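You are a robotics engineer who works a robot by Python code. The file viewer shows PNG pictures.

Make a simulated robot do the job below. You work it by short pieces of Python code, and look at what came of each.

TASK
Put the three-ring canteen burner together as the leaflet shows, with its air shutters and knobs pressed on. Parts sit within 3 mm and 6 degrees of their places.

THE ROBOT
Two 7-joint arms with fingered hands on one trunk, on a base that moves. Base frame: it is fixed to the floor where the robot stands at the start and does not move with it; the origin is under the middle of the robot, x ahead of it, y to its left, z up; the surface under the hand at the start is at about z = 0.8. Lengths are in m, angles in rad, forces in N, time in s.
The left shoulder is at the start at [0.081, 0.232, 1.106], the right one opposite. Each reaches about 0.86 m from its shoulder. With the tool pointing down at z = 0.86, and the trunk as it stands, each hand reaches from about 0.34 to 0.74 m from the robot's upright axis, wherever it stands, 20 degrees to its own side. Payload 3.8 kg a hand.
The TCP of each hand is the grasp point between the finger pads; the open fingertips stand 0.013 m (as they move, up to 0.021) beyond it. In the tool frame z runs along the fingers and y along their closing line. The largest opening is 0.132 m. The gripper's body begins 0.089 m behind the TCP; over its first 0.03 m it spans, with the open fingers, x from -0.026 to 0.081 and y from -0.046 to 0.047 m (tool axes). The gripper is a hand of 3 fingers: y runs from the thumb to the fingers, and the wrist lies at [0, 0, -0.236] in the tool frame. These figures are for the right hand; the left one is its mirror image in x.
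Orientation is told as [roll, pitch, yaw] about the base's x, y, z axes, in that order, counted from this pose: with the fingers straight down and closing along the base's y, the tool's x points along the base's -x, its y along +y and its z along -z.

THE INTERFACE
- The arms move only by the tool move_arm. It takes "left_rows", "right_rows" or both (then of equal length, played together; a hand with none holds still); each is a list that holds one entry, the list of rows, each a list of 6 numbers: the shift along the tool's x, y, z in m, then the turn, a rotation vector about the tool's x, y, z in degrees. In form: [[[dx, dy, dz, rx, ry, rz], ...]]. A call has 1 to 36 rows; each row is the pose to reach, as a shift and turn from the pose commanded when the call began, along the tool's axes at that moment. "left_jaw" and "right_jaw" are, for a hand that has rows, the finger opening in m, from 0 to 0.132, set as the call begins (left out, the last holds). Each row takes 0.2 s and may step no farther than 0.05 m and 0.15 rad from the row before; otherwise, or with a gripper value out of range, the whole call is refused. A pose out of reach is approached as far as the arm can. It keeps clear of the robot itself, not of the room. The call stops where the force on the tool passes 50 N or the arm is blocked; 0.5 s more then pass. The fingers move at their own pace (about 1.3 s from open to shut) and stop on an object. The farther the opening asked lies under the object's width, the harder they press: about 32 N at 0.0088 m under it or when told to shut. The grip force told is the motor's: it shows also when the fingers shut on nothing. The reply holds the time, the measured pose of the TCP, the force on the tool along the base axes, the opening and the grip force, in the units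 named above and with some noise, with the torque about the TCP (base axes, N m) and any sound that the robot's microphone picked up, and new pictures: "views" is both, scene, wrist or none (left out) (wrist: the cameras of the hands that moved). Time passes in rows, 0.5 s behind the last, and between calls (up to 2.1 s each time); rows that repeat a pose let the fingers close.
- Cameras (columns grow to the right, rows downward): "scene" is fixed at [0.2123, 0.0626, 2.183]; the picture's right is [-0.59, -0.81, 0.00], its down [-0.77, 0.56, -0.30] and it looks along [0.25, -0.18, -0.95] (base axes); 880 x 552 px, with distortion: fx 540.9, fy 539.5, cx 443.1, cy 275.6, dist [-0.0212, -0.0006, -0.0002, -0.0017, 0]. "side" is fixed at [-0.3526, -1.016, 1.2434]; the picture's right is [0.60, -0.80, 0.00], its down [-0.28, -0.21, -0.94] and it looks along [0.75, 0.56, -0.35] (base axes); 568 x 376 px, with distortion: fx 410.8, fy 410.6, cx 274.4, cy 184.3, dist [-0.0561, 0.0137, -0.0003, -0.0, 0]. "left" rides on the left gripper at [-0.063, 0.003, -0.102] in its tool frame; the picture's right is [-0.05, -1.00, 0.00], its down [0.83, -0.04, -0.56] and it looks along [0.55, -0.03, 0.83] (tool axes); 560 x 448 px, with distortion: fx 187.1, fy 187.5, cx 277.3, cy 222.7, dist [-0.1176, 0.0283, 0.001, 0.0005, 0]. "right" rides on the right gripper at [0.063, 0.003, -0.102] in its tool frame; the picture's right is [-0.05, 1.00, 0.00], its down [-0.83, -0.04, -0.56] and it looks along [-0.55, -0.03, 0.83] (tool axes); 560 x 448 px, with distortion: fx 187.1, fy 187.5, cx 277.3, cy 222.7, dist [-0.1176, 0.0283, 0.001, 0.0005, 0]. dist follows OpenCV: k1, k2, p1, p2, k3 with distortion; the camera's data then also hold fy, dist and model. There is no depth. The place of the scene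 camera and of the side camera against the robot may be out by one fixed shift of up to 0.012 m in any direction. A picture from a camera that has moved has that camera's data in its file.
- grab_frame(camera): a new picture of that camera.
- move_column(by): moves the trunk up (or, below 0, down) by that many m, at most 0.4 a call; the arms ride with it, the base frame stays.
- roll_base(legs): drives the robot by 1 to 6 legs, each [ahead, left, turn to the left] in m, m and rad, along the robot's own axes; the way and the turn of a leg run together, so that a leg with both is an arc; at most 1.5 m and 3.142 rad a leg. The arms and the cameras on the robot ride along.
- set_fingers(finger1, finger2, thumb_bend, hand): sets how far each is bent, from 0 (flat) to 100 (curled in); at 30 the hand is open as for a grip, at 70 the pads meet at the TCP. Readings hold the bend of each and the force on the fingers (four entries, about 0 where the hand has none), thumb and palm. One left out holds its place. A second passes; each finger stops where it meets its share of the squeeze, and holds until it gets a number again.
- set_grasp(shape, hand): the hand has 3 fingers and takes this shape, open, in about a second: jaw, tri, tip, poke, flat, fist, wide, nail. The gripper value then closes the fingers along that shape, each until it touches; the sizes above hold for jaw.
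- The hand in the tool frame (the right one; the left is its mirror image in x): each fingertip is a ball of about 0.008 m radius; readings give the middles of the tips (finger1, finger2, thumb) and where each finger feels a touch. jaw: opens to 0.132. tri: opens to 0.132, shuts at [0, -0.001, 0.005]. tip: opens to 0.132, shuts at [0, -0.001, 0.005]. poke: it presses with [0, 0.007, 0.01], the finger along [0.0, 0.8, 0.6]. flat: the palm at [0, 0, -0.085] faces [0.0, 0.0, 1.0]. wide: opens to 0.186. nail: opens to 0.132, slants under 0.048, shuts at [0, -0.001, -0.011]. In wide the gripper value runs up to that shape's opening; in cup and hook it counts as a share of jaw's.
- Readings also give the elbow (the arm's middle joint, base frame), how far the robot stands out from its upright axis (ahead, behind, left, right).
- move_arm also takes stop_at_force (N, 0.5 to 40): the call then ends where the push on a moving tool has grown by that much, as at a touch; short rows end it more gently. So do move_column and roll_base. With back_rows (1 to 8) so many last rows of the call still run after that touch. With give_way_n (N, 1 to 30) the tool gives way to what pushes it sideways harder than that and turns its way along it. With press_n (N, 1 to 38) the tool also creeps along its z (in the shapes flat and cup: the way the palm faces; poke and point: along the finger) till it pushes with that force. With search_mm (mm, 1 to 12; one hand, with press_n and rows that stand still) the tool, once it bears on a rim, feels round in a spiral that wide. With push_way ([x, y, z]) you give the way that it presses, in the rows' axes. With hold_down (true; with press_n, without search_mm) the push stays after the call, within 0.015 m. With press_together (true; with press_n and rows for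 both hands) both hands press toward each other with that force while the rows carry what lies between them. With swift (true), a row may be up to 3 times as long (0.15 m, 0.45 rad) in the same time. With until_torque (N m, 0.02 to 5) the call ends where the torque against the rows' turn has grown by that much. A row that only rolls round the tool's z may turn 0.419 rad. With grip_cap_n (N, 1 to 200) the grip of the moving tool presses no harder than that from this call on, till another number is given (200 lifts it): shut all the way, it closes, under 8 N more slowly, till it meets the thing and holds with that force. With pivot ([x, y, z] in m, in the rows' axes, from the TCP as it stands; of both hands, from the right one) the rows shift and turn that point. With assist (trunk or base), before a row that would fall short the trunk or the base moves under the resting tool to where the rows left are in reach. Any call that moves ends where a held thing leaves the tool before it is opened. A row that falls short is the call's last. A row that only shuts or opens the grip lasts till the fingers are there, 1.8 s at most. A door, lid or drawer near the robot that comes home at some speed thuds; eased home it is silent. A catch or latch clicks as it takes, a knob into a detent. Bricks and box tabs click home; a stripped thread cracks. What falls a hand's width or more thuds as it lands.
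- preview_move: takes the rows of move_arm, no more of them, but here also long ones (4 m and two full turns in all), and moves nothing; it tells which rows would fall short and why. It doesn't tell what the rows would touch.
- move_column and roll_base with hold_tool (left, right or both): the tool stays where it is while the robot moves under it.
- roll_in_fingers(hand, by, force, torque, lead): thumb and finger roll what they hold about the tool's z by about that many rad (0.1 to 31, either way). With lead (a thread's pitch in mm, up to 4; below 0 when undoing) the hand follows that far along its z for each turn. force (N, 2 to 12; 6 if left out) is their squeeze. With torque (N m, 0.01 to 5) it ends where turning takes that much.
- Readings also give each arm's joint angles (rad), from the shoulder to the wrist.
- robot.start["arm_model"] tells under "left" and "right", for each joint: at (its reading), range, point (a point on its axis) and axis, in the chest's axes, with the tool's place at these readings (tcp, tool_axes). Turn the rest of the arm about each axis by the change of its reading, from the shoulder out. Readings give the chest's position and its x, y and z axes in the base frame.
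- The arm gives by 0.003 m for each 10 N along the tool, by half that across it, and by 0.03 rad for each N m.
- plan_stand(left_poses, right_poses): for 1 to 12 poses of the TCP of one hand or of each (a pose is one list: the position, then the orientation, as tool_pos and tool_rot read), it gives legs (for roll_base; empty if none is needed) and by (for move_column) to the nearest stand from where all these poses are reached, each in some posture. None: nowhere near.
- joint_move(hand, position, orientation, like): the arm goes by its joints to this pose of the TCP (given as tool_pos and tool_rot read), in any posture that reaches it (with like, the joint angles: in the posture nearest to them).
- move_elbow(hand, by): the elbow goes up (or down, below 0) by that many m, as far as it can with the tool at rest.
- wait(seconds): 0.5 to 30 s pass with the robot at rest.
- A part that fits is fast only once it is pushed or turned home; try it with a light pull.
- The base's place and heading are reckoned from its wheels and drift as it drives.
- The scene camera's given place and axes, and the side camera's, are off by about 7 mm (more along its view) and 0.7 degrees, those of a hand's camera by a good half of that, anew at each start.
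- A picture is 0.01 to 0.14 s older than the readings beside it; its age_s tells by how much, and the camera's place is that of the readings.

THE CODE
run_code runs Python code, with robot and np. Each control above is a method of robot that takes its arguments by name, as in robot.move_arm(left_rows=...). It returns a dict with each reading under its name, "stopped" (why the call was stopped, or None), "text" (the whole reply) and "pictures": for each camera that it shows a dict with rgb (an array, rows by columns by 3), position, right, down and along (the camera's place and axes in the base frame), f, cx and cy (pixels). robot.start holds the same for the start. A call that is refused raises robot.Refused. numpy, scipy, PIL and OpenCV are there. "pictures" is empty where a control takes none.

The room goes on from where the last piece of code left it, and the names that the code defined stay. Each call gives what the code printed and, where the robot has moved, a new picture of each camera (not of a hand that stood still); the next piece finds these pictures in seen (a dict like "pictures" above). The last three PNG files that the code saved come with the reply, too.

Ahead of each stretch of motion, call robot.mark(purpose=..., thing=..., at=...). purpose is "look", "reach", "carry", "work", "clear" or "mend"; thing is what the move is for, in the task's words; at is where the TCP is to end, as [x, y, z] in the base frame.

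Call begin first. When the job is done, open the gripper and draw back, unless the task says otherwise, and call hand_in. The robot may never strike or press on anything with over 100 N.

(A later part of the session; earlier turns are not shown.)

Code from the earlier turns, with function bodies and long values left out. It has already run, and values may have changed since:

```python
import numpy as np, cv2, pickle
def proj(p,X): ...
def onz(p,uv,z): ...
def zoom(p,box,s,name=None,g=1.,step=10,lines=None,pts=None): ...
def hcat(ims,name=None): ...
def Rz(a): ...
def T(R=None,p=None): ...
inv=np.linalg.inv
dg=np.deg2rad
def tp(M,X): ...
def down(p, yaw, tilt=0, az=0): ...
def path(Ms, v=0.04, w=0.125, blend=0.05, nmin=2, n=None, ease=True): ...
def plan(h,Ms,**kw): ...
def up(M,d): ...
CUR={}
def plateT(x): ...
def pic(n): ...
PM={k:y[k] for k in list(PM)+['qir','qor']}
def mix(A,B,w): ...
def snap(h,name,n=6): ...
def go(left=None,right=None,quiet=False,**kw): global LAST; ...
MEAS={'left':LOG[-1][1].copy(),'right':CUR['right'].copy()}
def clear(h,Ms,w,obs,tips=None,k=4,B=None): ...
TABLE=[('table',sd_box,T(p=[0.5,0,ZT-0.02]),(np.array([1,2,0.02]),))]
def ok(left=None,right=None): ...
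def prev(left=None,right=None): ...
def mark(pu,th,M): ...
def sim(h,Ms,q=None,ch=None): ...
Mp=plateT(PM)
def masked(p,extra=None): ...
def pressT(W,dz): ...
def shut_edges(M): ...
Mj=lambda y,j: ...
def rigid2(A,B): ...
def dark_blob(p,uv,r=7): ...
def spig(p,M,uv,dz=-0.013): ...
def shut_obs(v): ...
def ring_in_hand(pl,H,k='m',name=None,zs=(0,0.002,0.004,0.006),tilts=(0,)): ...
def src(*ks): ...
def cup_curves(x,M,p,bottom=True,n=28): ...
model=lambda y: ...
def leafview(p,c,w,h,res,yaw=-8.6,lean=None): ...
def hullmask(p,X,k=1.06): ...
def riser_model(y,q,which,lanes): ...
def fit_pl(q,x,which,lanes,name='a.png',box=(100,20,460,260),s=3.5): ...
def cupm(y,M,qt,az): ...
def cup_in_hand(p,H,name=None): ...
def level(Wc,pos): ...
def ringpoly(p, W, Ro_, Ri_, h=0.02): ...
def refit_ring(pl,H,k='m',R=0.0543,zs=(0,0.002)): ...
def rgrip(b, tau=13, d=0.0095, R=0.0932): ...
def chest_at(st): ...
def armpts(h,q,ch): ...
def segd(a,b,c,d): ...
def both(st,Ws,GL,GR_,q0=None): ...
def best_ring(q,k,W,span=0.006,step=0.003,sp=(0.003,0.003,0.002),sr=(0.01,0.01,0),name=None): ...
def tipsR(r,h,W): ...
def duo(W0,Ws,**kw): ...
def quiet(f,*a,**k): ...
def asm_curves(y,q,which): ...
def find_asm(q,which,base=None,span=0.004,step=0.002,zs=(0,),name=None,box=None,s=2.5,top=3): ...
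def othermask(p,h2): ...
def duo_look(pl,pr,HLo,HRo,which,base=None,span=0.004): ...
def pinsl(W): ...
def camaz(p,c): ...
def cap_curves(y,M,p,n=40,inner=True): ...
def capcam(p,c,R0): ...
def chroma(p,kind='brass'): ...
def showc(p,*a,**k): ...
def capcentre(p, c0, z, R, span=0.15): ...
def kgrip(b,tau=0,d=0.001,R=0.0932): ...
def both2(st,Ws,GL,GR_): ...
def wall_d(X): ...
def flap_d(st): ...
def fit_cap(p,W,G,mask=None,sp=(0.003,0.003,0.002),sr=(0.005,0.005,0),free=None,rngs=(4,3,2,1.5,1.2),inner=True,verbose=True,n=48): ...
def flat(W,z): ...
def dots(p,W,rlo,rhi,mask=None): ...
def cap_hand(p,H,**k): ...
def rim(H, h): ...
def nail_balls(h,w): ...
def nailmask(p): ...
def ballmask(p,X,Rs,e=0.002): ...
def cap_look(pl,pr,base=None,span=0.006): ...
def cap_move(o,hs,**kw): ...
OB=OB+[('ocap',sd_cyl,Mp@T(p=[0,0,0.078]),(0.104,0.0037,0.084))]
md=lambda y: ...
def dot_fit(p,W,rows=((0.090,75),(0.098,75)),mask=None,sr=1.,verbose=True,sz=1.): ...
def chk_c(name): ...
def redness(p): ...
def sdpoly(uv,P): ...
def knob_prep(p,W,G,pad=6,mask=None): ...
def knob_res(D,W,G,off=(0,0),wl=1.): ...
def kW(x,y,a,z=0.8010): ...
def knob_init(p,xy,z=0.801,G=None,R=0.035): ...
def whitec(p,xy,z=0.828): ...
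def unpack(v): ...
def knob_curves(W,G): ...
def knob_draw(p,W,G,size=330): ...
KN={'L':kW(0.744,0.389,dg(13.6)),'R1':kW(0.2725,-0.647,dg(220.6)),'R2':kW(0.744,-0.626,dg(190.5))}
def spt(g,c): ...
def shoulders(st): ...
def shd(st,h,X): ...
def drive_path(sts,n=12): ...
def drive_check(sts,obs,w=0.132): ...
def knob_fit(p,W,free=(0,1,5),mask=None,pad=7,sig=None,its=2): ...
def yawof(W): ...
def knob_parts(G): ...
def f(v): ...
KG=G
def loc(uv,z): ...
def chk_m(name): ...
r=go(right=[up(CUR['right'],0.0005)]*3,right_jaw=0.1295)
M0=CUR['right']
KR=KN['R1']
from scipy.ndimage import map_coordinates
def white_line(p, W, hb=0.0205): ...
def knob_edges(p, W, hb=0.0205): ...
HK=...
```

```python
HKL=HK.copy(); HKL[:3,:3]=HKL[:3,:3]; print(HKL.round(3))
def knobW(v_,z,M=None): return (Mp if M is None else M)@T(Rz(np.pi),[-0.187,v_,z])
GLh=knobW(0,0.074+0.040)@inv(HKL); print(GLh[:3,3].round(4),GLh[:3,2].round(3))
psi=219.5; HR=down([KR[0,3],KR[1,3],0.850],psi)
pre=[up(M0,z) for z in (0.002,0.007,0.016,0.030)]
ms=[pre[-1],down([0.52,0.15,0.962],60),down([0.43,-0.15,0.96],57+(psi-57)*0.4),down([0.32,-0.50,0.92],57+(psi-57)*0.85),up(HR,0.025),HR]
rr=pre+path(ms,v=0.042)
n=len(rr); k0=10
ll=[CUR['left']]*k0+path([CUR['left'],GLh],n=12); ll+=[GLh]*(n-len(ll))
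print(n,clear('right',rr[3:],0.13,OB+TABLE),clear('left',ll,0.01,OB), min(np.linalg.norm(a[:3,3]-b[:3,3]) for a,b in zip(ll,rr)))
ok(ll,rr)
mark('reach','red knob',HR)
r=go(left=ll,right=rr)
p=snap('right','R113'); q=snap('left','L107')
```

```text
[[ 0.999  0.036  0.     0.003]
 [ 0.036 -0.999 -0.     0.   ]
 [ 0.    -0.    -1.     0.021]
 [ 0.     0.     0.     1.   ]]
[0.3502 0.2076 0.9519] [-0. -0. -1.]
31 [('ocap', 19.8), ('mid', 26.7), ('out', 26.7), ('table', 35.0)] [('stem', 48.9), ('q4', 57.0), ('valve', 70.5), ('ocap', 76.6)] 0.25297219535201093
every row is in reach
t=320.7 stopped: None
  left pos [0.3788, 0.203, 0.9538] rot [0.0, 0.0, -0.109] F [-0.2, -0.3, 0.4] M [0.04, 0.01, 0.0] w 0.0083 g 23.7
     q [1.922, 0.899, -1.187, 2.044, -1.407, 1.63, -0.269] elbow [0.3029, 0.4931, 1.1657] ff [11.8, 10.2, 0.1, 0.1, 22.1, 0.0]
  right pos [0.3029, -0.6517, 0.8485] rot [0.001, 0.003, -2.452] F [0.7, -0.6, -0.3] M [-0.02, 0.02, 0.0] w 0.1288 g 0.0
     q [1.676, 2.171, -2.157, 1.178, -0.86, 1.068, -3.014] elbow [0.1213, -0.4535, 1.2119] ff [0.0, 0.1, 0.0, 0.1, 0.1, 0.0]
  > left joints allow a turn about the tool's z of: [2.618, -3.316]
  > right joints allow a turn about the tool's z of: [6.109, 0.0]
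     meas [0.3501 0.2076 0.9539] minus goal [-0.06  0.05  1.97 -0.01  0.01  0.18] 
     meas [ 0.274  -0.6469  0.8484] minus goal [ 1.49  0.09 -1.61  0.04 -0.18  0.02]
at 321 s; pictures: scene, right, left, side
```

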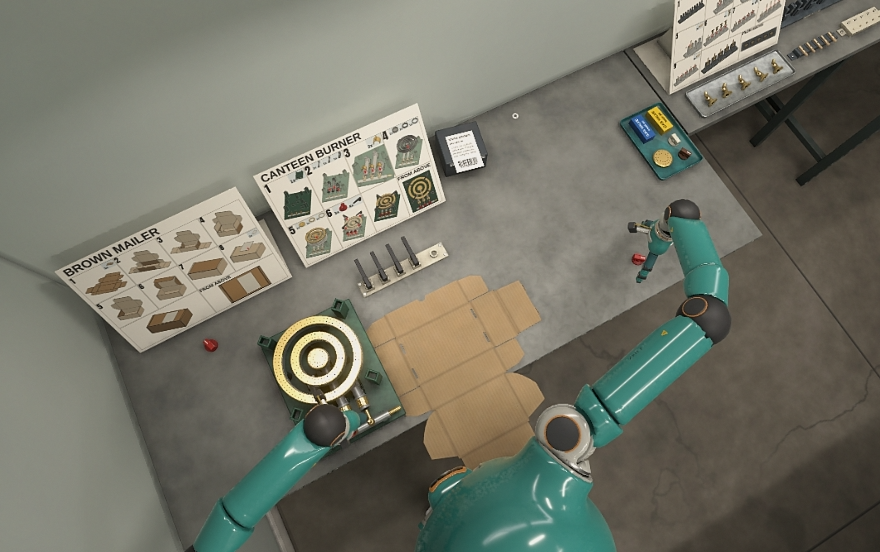

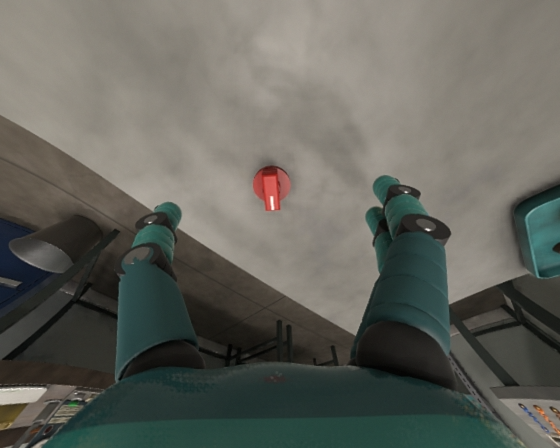

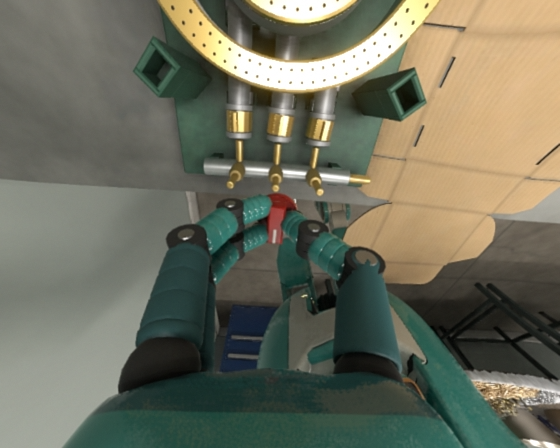

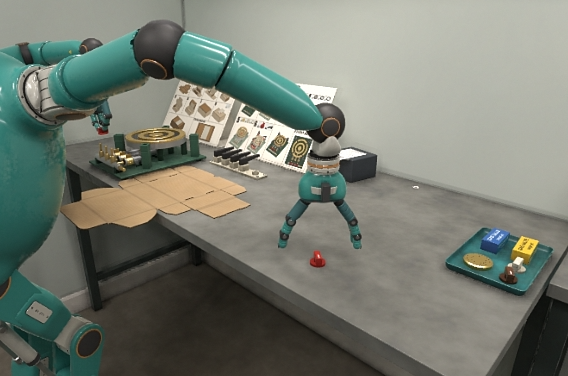

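```python
q=pic('L107'); qq=masked(q)
y,im=find_asm(qq,['q3','q4'],span=0.004,box=(120,20,440,230),s=4)
Mq=plateT(y)
Wo=dot_fit(q,Mp@T(p=[-0.0008,0.001,0.0815]),sr=0.3,sz=0.3); print('ocap',Wo[:3,3].round(4),Wo[:3,2].round(3))
pts=tp(Mq,np.array([[-0.187,v_,z] for v_ in(-0.044,0,0.044) for z in(0.074,0.05,0.03)]))
zoom(q,(215,150,335,215),14,name='a.png',g=0.8,step=5,pts=pts)
im.save('b.png')
p=pic('R113'); c=onz(p,(271.5,196),0.8205); W=white_line(p,kW(c[0]+0.002*np.cos(dg(40)),c[1]+0.002*np.sin(dg(40)),dg(221),0.800)); print(W[:3,3].round(4),yawof(W),knob_edges(p,W),(inv(p['tool'])@W)[:3,3].round(4)); WK1=W
knob_draw(p,W,KG,600).save('c.png')
```

```text
[(55, [2.27, -0.26, -2.66, 0.03, 0.0, -0.19]), (54, [2.28, -0.25, -2.65, 0.03, -0.01, -0.19]), (42, [2.01, -1.44, -0.31, 0.02, 0.15, 0.06])]
dots 46 median px 0.06
ocap [0.5338 0.1808 0.8946] [0.004 0.    1.   ]
[ 0.2699 -0.6456  0.8   ] -139.0872163898942 {'topnear': -13.99, 'topfar': 15.09, 'botnear': -15.91, 'side-1': -15.49, 'side1': 15.8} [-0.0011 -0.0027  0.05  ]
at 321 s; pictures: a.png, b.png, c.png
```

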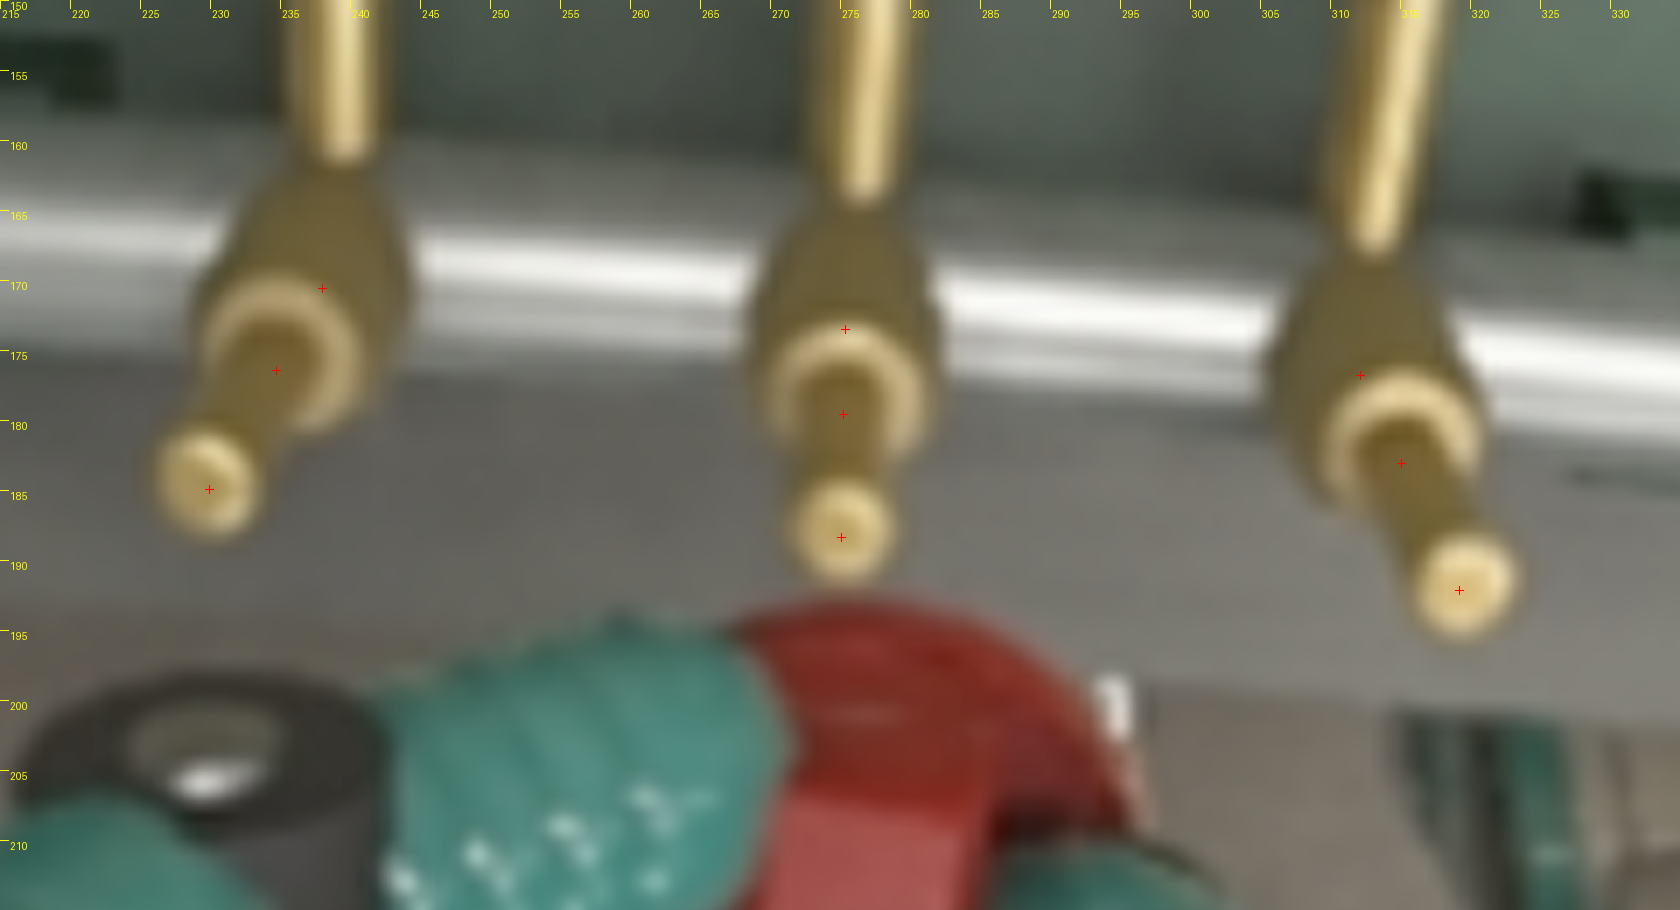

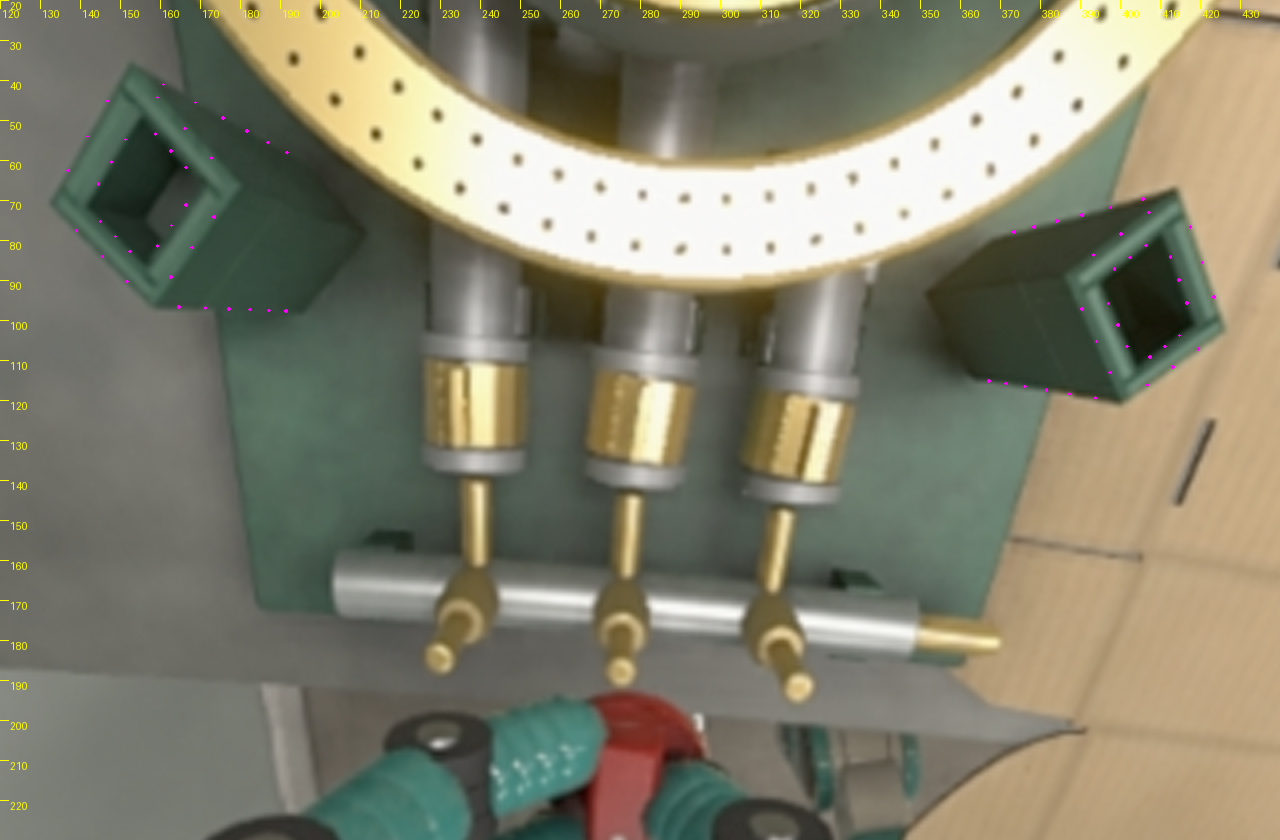

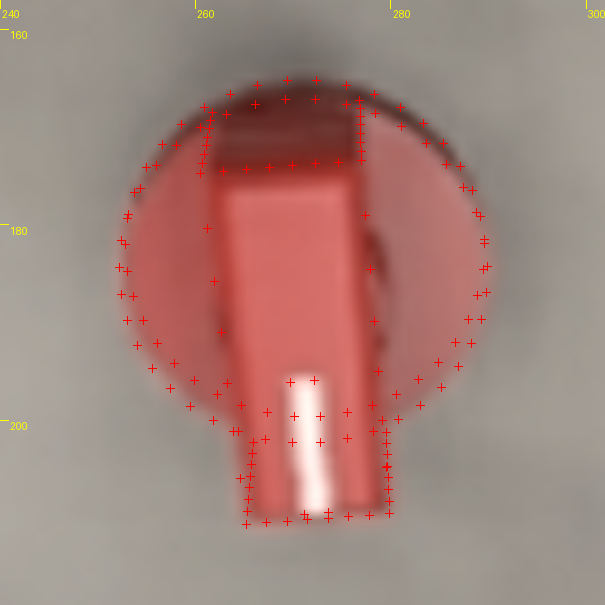

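```python
W=white_line(p,kW(WK1[0,3],WK1[1,3],dg(yawof(WK1)),0.8016)); e=knob_edges(p,W); WK1=W@T(p=[(e['topnear']+e['topfar'])/2e3,0,0]); print(WK1[:3,3].round(4),yawof(WK1),e)
GR=down([WK1[0,3],WK1[1,3],0.8220],220.3)
Wk=level(knobW(0,0,Mq),tp(Mq,np.array([[-0.1866,-0.0002,0.074+0.004]]))[0]); GL=Wk@inv(HKL); print(GL[:3,3].round(4),yawof(Wk))
ll=path([CUR['left'],up(GL,0.02),GL],n=8)
rr=[mix(CUR['right'],GR,a) for a in (0.04,0.12,0.25,0.42,0.6,0.78,0.93,1)]
for M in rr: M[:2,3]=GR[:2,3]
ok(ll,rr)
mark('carry','red knob',GL)
r=go(left=ll,right=rr,right_jaw=0.026)
p=snap('right','R114'); q=snap('left','L108')
y,im=find_asm(masked(q),['q3','q4'],base=y,span=0.002,box=(100,0,460,260),s=3); Mq2=plateT(y)
Wo2=dot_fit(q,Wo,sr=0.3,sz=0.3); print('ocap moved',((Wo2[:3,3]-Wo[:3,3])*1e3).round(2))
W=white_line(q,q['tool']@HKL); HKL=inv(q['tool'])@W; print('in hand',(HKL[:3,3]*1e3).round(2))
print('knob in plate frame',(tp(inv(Mq2),W[:3,3][None])[0]*1e3).round(2),yawof(inv(Mq2)@W))
pts=tp(Mq2,np.array([[-0.1866,v_,z] for v_ in(-0.044,0,0.044) for z in(0.074,0.05,0.03)]))
zoom(q,(195,140,355,255),8,name='a.png',g=0.8,step=5,pts=pts)
W=white_line(p,up(WK1,MEAS['right'][2,3]*0+0.0)); print('right knob in tool',((inv(p['tool'])@W)[:3,3]*1e3).round(2),knob_edges(p,W))
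zoom(p,(215,165,335,255),7,name='b.png',g=0.8)
```

```text
[ 0.2701 -0.6456  0.8016] -139.0250519349345 {'topnear': -13.79, 'topfar': 14.92, 'botnear': -15.61, 'side-1': -15.32, 'side1': 15.49}
[0.3529 0.2076 0.9133] 171.19801386800938
every row is in reach
t=322.7 stopped: None
  left pos [0.3807, 0.2036, 0.9138] rot [-0.001, 0.003, -0.119] F [-0.1, 0.0, 0.2] M [-0.01, 0.0, 0.01] w 0.0083 g 24.5
     q [1.852, 0.881, -1.234, 2.051, -1.499, 1.581, -0.279] elbow [0.3038, 0.4928, 1.1426] ff [11.8, 10.3, 0.0, 0.1, 22.2, 0.0]
  right pos [0.301, -0.6491, 0.8224] rot [-0.002, -0.001, -2.432] F [-0.1, 0.0, 0.1] M [-0.03, -0.02, -0.02] w 0.0312 g 0.0
     q [1.869, 2.161, -2.36, 1.175, -0.895, 1.021, -3.018] elbow [0.118, -0.4542, 1.1969] ff [0.1, 0.1, 0.0, 0.1, 0.0, 0.1]
  > left joints allow a turn about the tool's z of: [2.618, -3.316]
  > right joints allow a turn about the tool's z of: [6.109, 0.0]
     meas [0.3511 0.2081 0.9138] minus goal [-1.74  0.42  0.52 -0.04  0.1  -0.11] 
     meas [ 0.2715 -0.6445  0.8223] minus goal [1.33 1.12 0.25 0.01 0.01 0.22] 
[(57, [3.07, -0.08, -0.96, 0.1, 0.0, 0.08]), (57, [3.07, -0.07, -0.97, 0.09, 0.01, 0.08]), (56, [3.07, -0.08, -0.96, 0.09, 0.0, 0.08])]
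dots 36 median px 0.04
ocap moved [0.76 0.25 1.83]
in hand [ 1.94  0.17 21.5 ]
knob in plate frame [-186.63    0.55   76.26] 179.0383464846014
right knob in tool [-0.19  1.29 20.4 ] {'topnear': -14.29, 'topfar': 14.2, 'botnear': -15.92, 'side-1': -15.46, 'side1': 19.0}
at 323 s; pictures: scene, right, left, side, a.png, b.png
```

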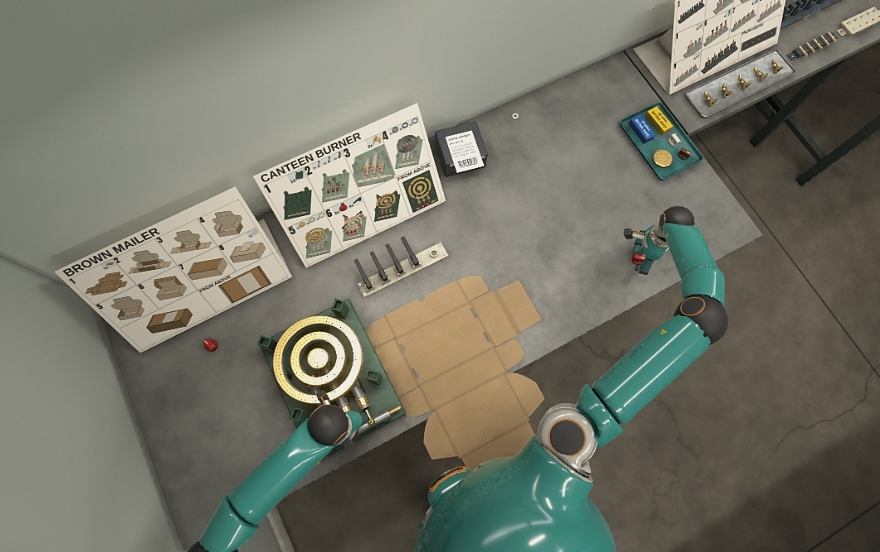

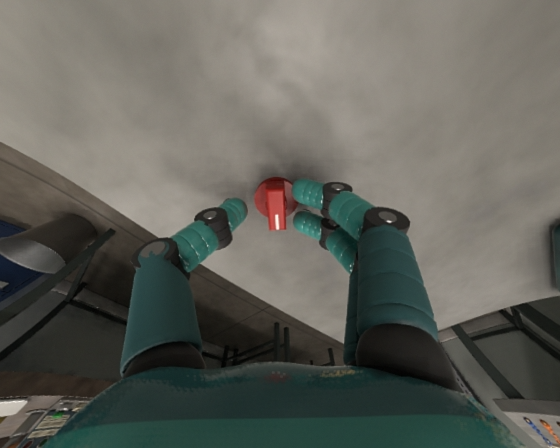

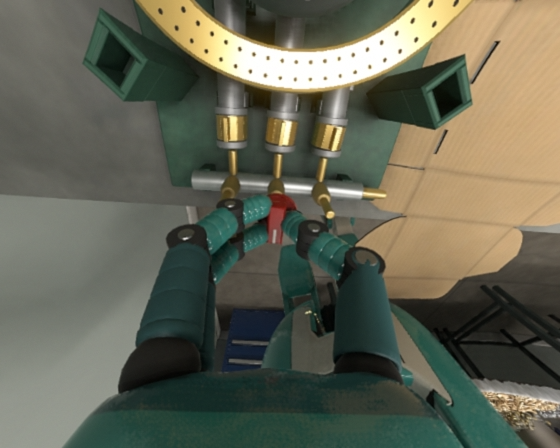

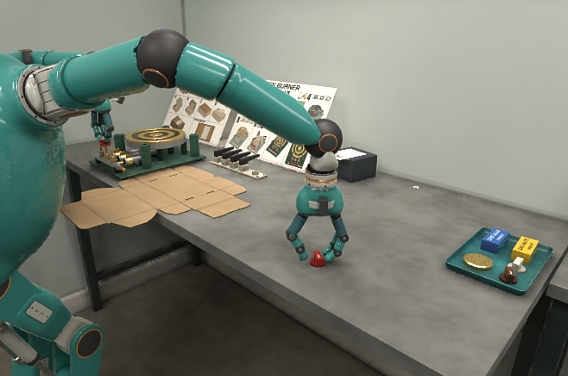

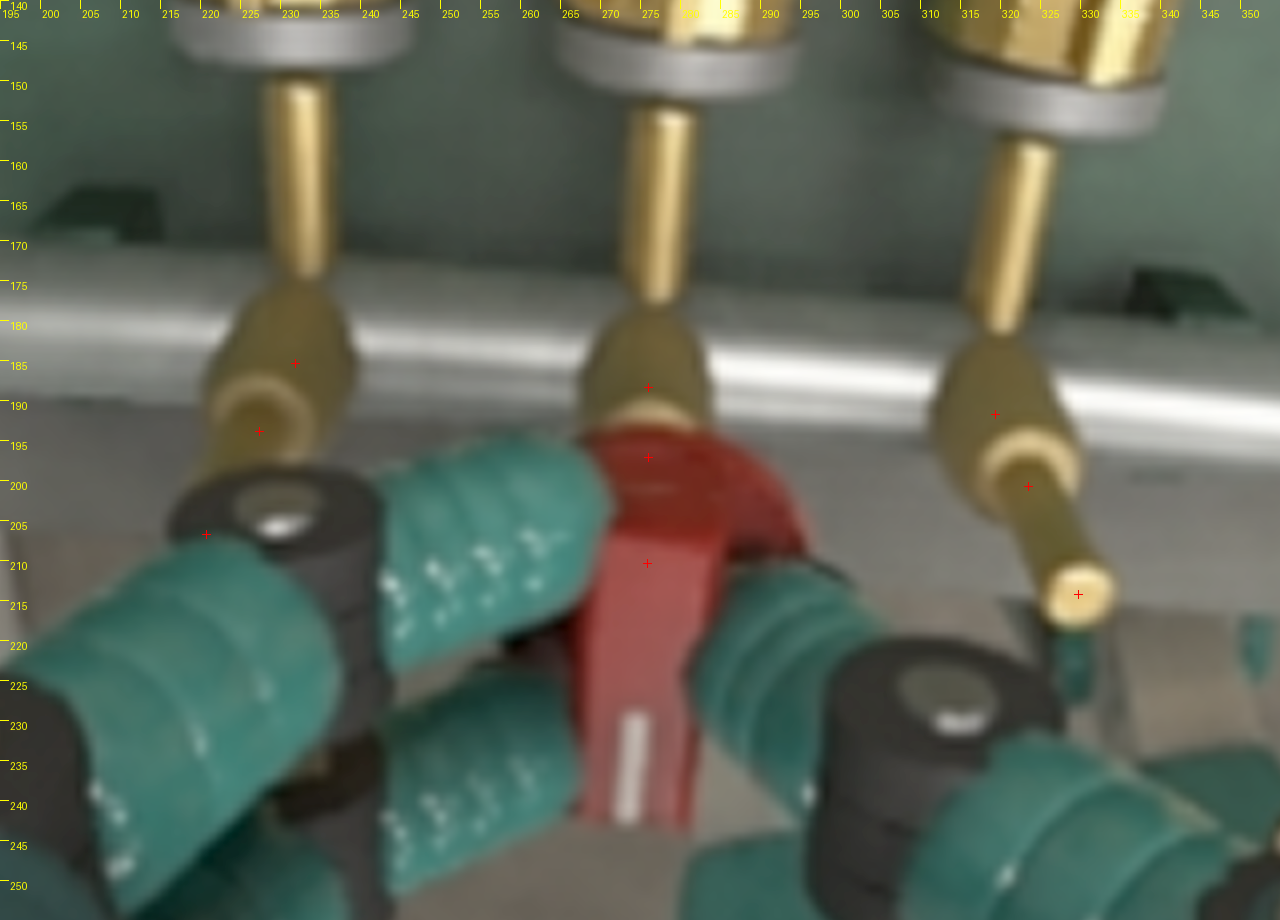

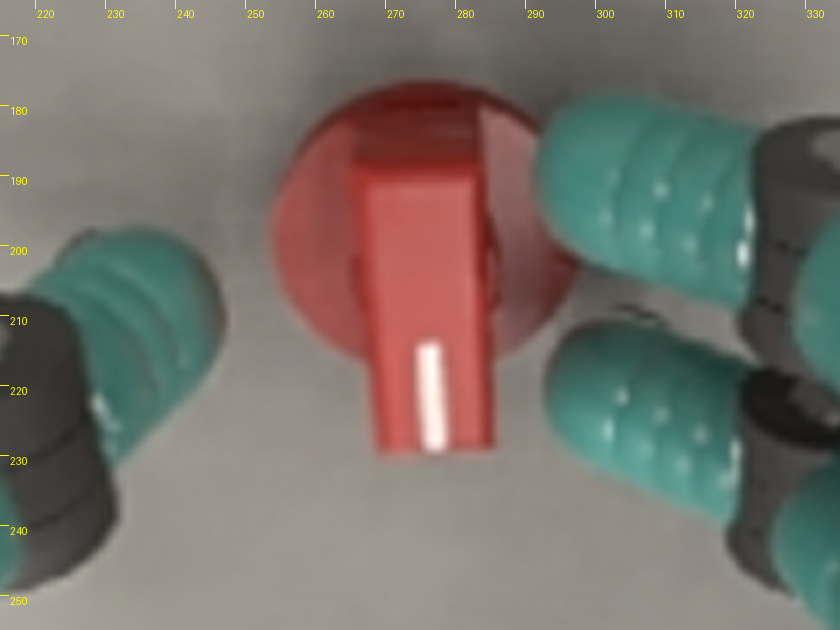

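```python
ims=[]
for n in('L105','L106','L107','L108'):
    q_=pic(n); W=white_line(q_,q_['tool']@HKL); H_=inv(q_['tool'])@W; print(n,(H_[:3,3]*1e3).round(2),np.degrees(np.arctan2(H_[1,0],H_[0,0])).round(2),knob_edges(q_,W))
    ims.append(zoom(q_,(255,188,300,250),10,g=0.7,step=5))
hcat(ims,'a.png'); print(r['left_fingertips'],r.get('left_touch'))
```

```text
L105 [ 2.74  0.11 21.5 ] 2.39 {'topnear': -14.52, 'topfar': 14.51, 'botnear': -16.55, 'side-1': -15.22, 'side1': 18.21}
L106 [ 2.68  0.12 21.5 ] 2.09 {'topnear': -14.6, 'topfar': 15.25, 'botnear': -16.56, 'side-1': -14.29, 'side1': 13.71}
L107 [ 1.96  0.17 21.5 ] 2.71 {'topnear': -15.28, 'topfar': 13.25, 'botnear': -17.49, 'side-1': -13.5, 'side1': 18.21}
L108 [ 1.94  0.17 21.5 ] 2.78 {'topnear': -15.25, 'topfar': 13.03, 'botnear': -16.33, 'side-1': -13.5, 'side1': 16.08}
[[-0.0122, 0.0107, 0.0045], [0.0116, 0.0112, 0.0049], [-0.0004, -0.0124, 0.003]] [[-0.0111, 0.005, 0.0047], [0.0114, 0.0059, 0.005], [-0.0003, -0.0069, 0.0042]]
at 323 s; pictures: a.png
```

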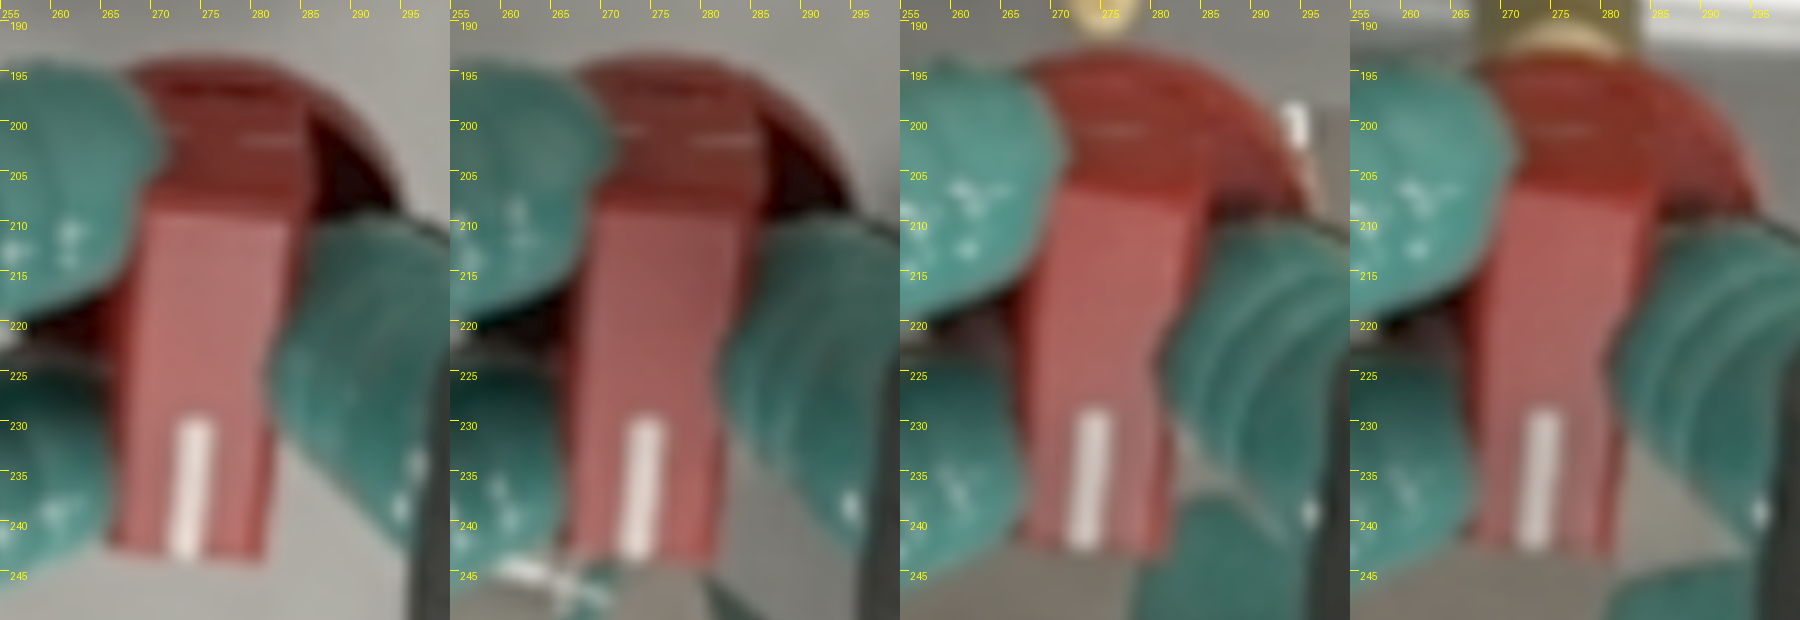

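```python
HKL=T(p=[0.0007,0,0.0011])@HKL
dv=Mp[:3,0]*0.0006-Mp[:3,1]*0.00055
G1=T(p=dv)@CUR['left']
ll=[G1]+[up(G1,-z) for z in (0.0008,0.002,0.0035,0.005,0.007,0.009,0.011,0.013)]
G2=CUR['right']@T(p=[-0.0010,0.0012,0.0014]); rr=[mix(CUR['right'],G2,0.5)]+[G2]*(len(ll)-1)
mark('work','red knob',up(G1,-0.013))
r=go(left=ll,right=rr,stop_at_force=7)
print(r['left_fingertips'],r.get('left_touch'))
def chk_k(h,name,v_,base,HK_,posts=['q3','q4']):
    q=snap(h,name)
    y,im=find_asm(masked(q),posts,base=base,span=0.002,box=(100,0,460,260),s=3); M=plateT(y)
    W=white_line(q,q['tool']@HK_); H_=inv(q['tool'])@W; print('in hand',(H_[:3,3]*1e3).round(2),'was',(HK_[:3,3]*1e3).round(2),knob_edges(q,W))
    print('knob in plate frame',(tp(inv(M),(q['tool']@HK_)[:3,3][None])[0]*1e3).round(2),'apparent',(tp(inv(M),W[:3,3][None])[0]*1e3).round(2),round(yawof(inv(M)@W),1))
    pts=tp(M,np.array([[-0.1866,vv,z] for vv in(-0.044,0,0.044) for z in(0.074,0.05,0.03)]))
    zoom(q,(195,140,355,260),8,name='a.png',g=0.8,step=5,pts=pts)
    return q,y,M
q,y,Mq2=chk_k('left','L109',0,y,HKL)
```

```text
t=324.6 stopped: stopped in row 7 (left hand): the force on the tool changed by as much as was asked; the commanded pose now lies on the row's line, as far along as the tool got
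  left pos [0.3808, 0.2027, 0.9101] rot [0.001, 0.003, -0.119] F [-0.3, -0.1, 1.8] M [0.05, 0.05, 0.05] w 0.0084 g 24.4
     q [1.84, 0.874, -1.243, 2.044, -1.51, 1.576, -0.283] elbow [0.305, 0.4912, 1.1447] ff [12.5, 11.4, 0.0, 0.0, 22.7, 0.0]
  right pos [0.3008, -0.6507, 0.8194] rot [-0.002, -0.001, -2.432] F [0.2, -0.5, 0.1] M [-0.02, 0.02, -0.01] w 0.026 g 0.0
     q [1.955, 2.159, -2.433, 1.15, -0.918, 1.03, -3.018] elbow [0.1196, -0.4572, 1.1949] ff [0.0, 0.0, 0.1, 0.0, 0.0, 0.0]
  > left joints allow a turn about the tool's z of: [2.618, -3.316]
  > right joints allow a turn about the tool's z of: [6.109, 0.0]
  > stopped in row 7 (left hand): the force on the tool changed by as much as was asked; the commanded pose now lies on the row's line, as far along as the tool got
     meas [0.3521 0.2068 0.9104] minus goal [-1.34 -0.17 10.18  0.1   0.14 -0.11] RESYNC
     meas [ 0.2717 -0.6464  0.8197] minus goal [ 1.49  0.75 -0.9   0.02  0.05  0.27] RESYNC
[[-0.0122, 0.0107, 0.0045], [0.0116, 0.0112, 0.0049], [-0.0004, -0.0124, 0.003]] [[-0.011, 0.0037, 0.0056], [0.0119, 0.0063, 0.005], [0.0004, -0.0061, 0.0024]]
[(57, [1.47, -0.71, -1.0, 0.17, 0.06, 0.02]), (57, [1.46, -0.71, -1.01, 0.17, 0.06, 0.02]), (56, [1.47, -0.71, -1.0, 0.17, 0.06, 0.02])]
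in hand [ 2.96  0.31 22.6 ] was [ 2.64  0.17 22.6 ] {'topnear': -15.71, 'topfar': 13.5, 'botnear': -16.17, 'side-1': -13.5, 'side1': 13.5}
knob in plate frame [-186.69    0.37   72.16] apparent [-187.01    0.5    72.16] 179.4
at 325 s; pictures: scene, right, left, side, a.png
```

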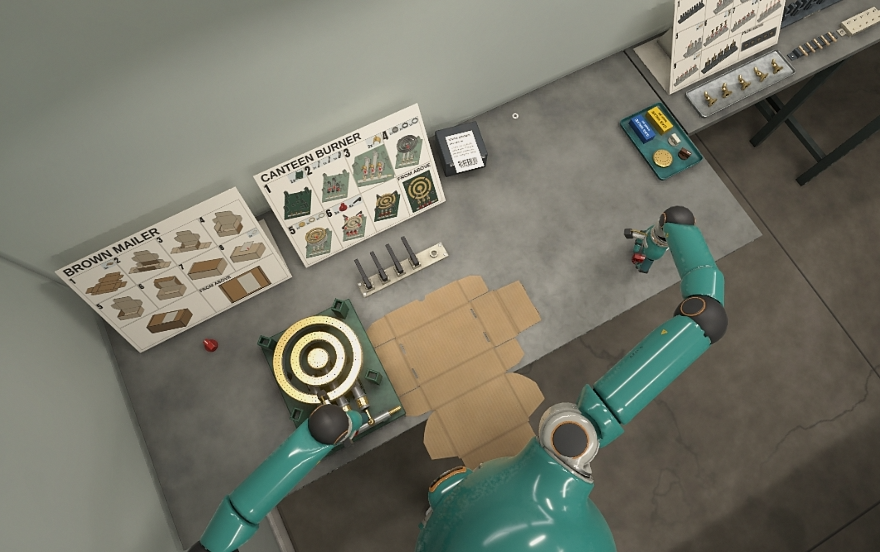

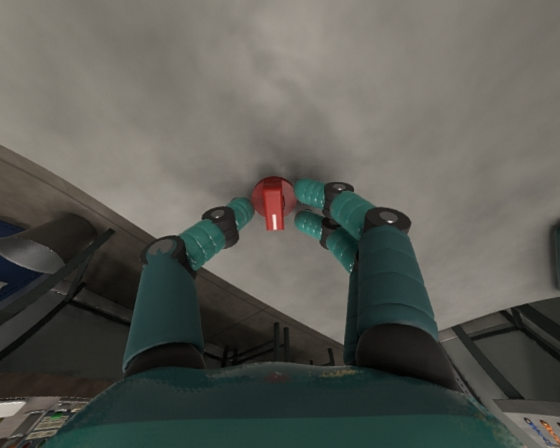

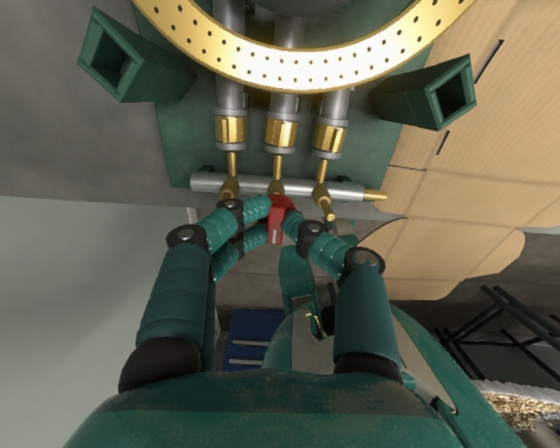

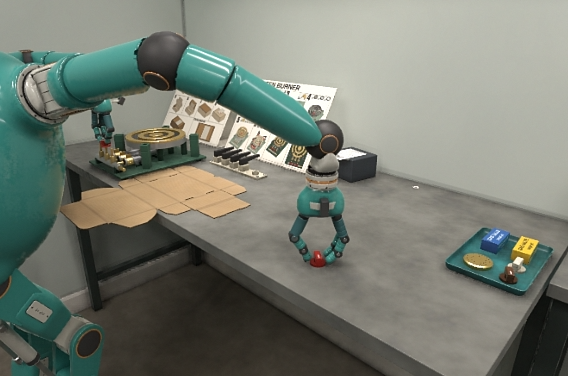

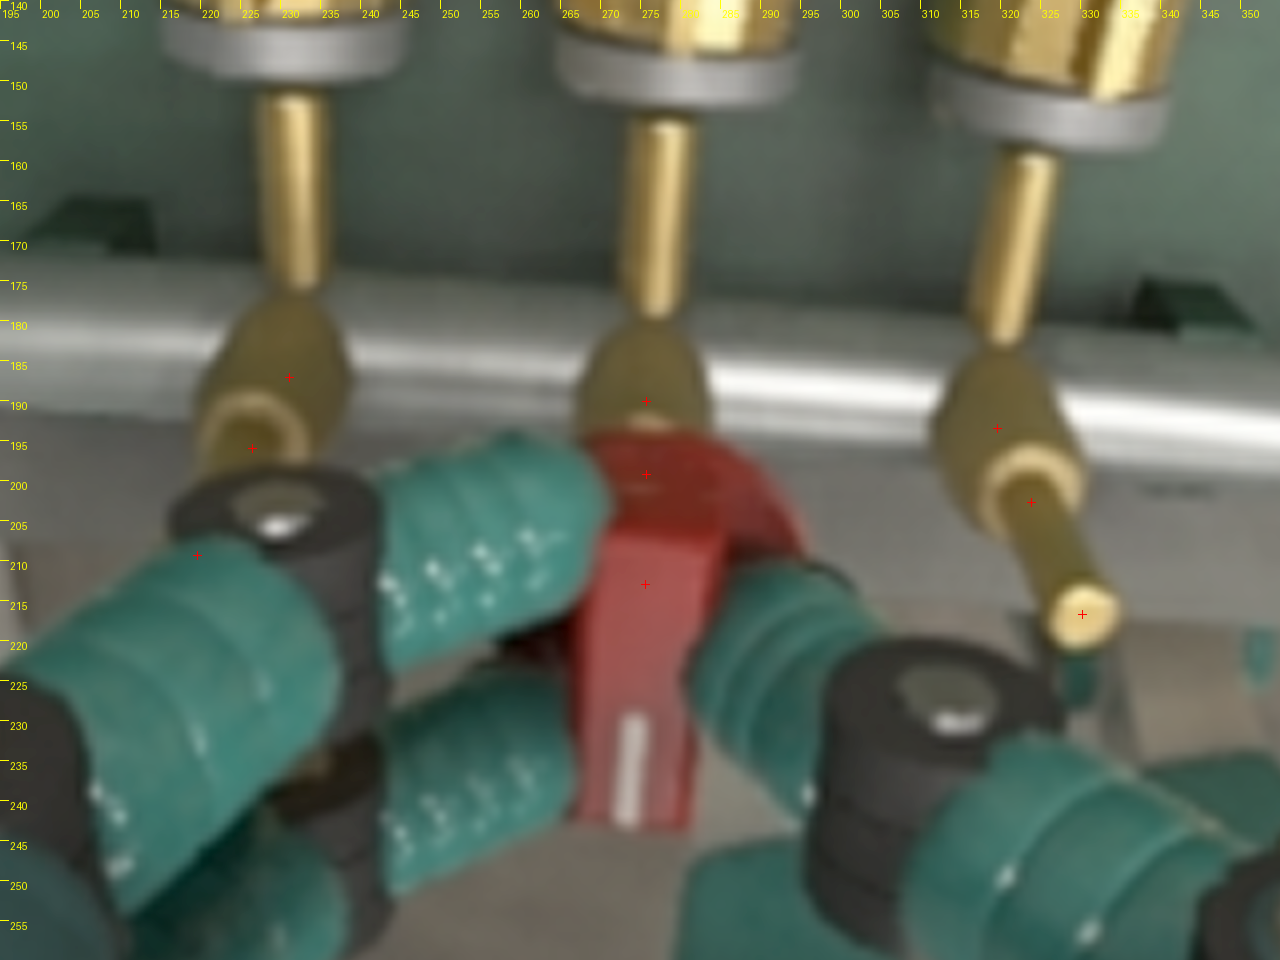

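```python
G1=T(p=-Mp[:3,1]*0.0003)@CUR['left']
ll=[up(G1,-z) for z in np.arange(0.002,0.0221,0.002)]
mark('work','red knob',up(G1,-0.012))
r=go(left=ll,stop_at_force=22,grip_cap_n=30)
print(r['left_fingertips'],r.get('left_touch'))
q,y,Mq2=chk_k('left','L110',0,y,HKL)
```

```text
t=327.6 stopped: stopped in row 11 (left hand): the force on the tool changed by as much as was asked; the commanded pose now lies on the row's line, as far along as the tool got
  left pos [0.3806, 0.2027, 0.8991] rot [0.004, 0.002, -0.118] F [-1.7, 2.4, 3.0] M [0.14, 0.0, -0.03] w 0.01 g 30.0
     q [1.82, 0.864, -1.253, 2.046, -1.538, 1.567, -0.278] elbow [0.3029, 0.4885, 1.1423] ff [16.3, 15.8, 0.1, 0.1, 29.6, 0.1]
  > left joints allow a turn about the tool's z of: [2.618, -3.316]
  > heard: snap
  > stopped in row 11 (left hand): the force on the tool changed by as much as was asked; the commanded pose now lies on the row's line, as far along as the tool got
     meas [0.3516 0.2067 0.8998] minus goal [-0.46  0.2  11.36  0.11 -0.09 -0.04] RESYNC
[[-0.0128, 0.0111, 0.0044], [0.0116, 0.0112, 0.0049], [-0.0001, -0.0108, 0.003]] [[-0.0118, 0.0062, 0.0045], [0.0124, 0.0059, 0.0062], [-0.0001, -0.0059, 0.0036]]
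[(53, [1.61, -0.49, -0.52, 0.16, 0.07, -0.01]), (53, [1.6, -0.5, -0.52, 0.16, 0.07, -0.01]), (53, [1.6, -0.49, -0.53, 0.17, 0.07, -0.01])]
in hand [ 3.75  0.77 22.6 ] was [ 2.64  0.17 22.6 ] {'topnear': -15.79, 'topfar': 13.56, 'botnear': -15.34, 'side-1': -13.77, 'side1': 14.63}
knob in plate frame [-187.25   -0.13   61.02] apparent [-188.38    0.44   61.02] 179.5
at 328 s; pictures: scene, left, side, a.png
```

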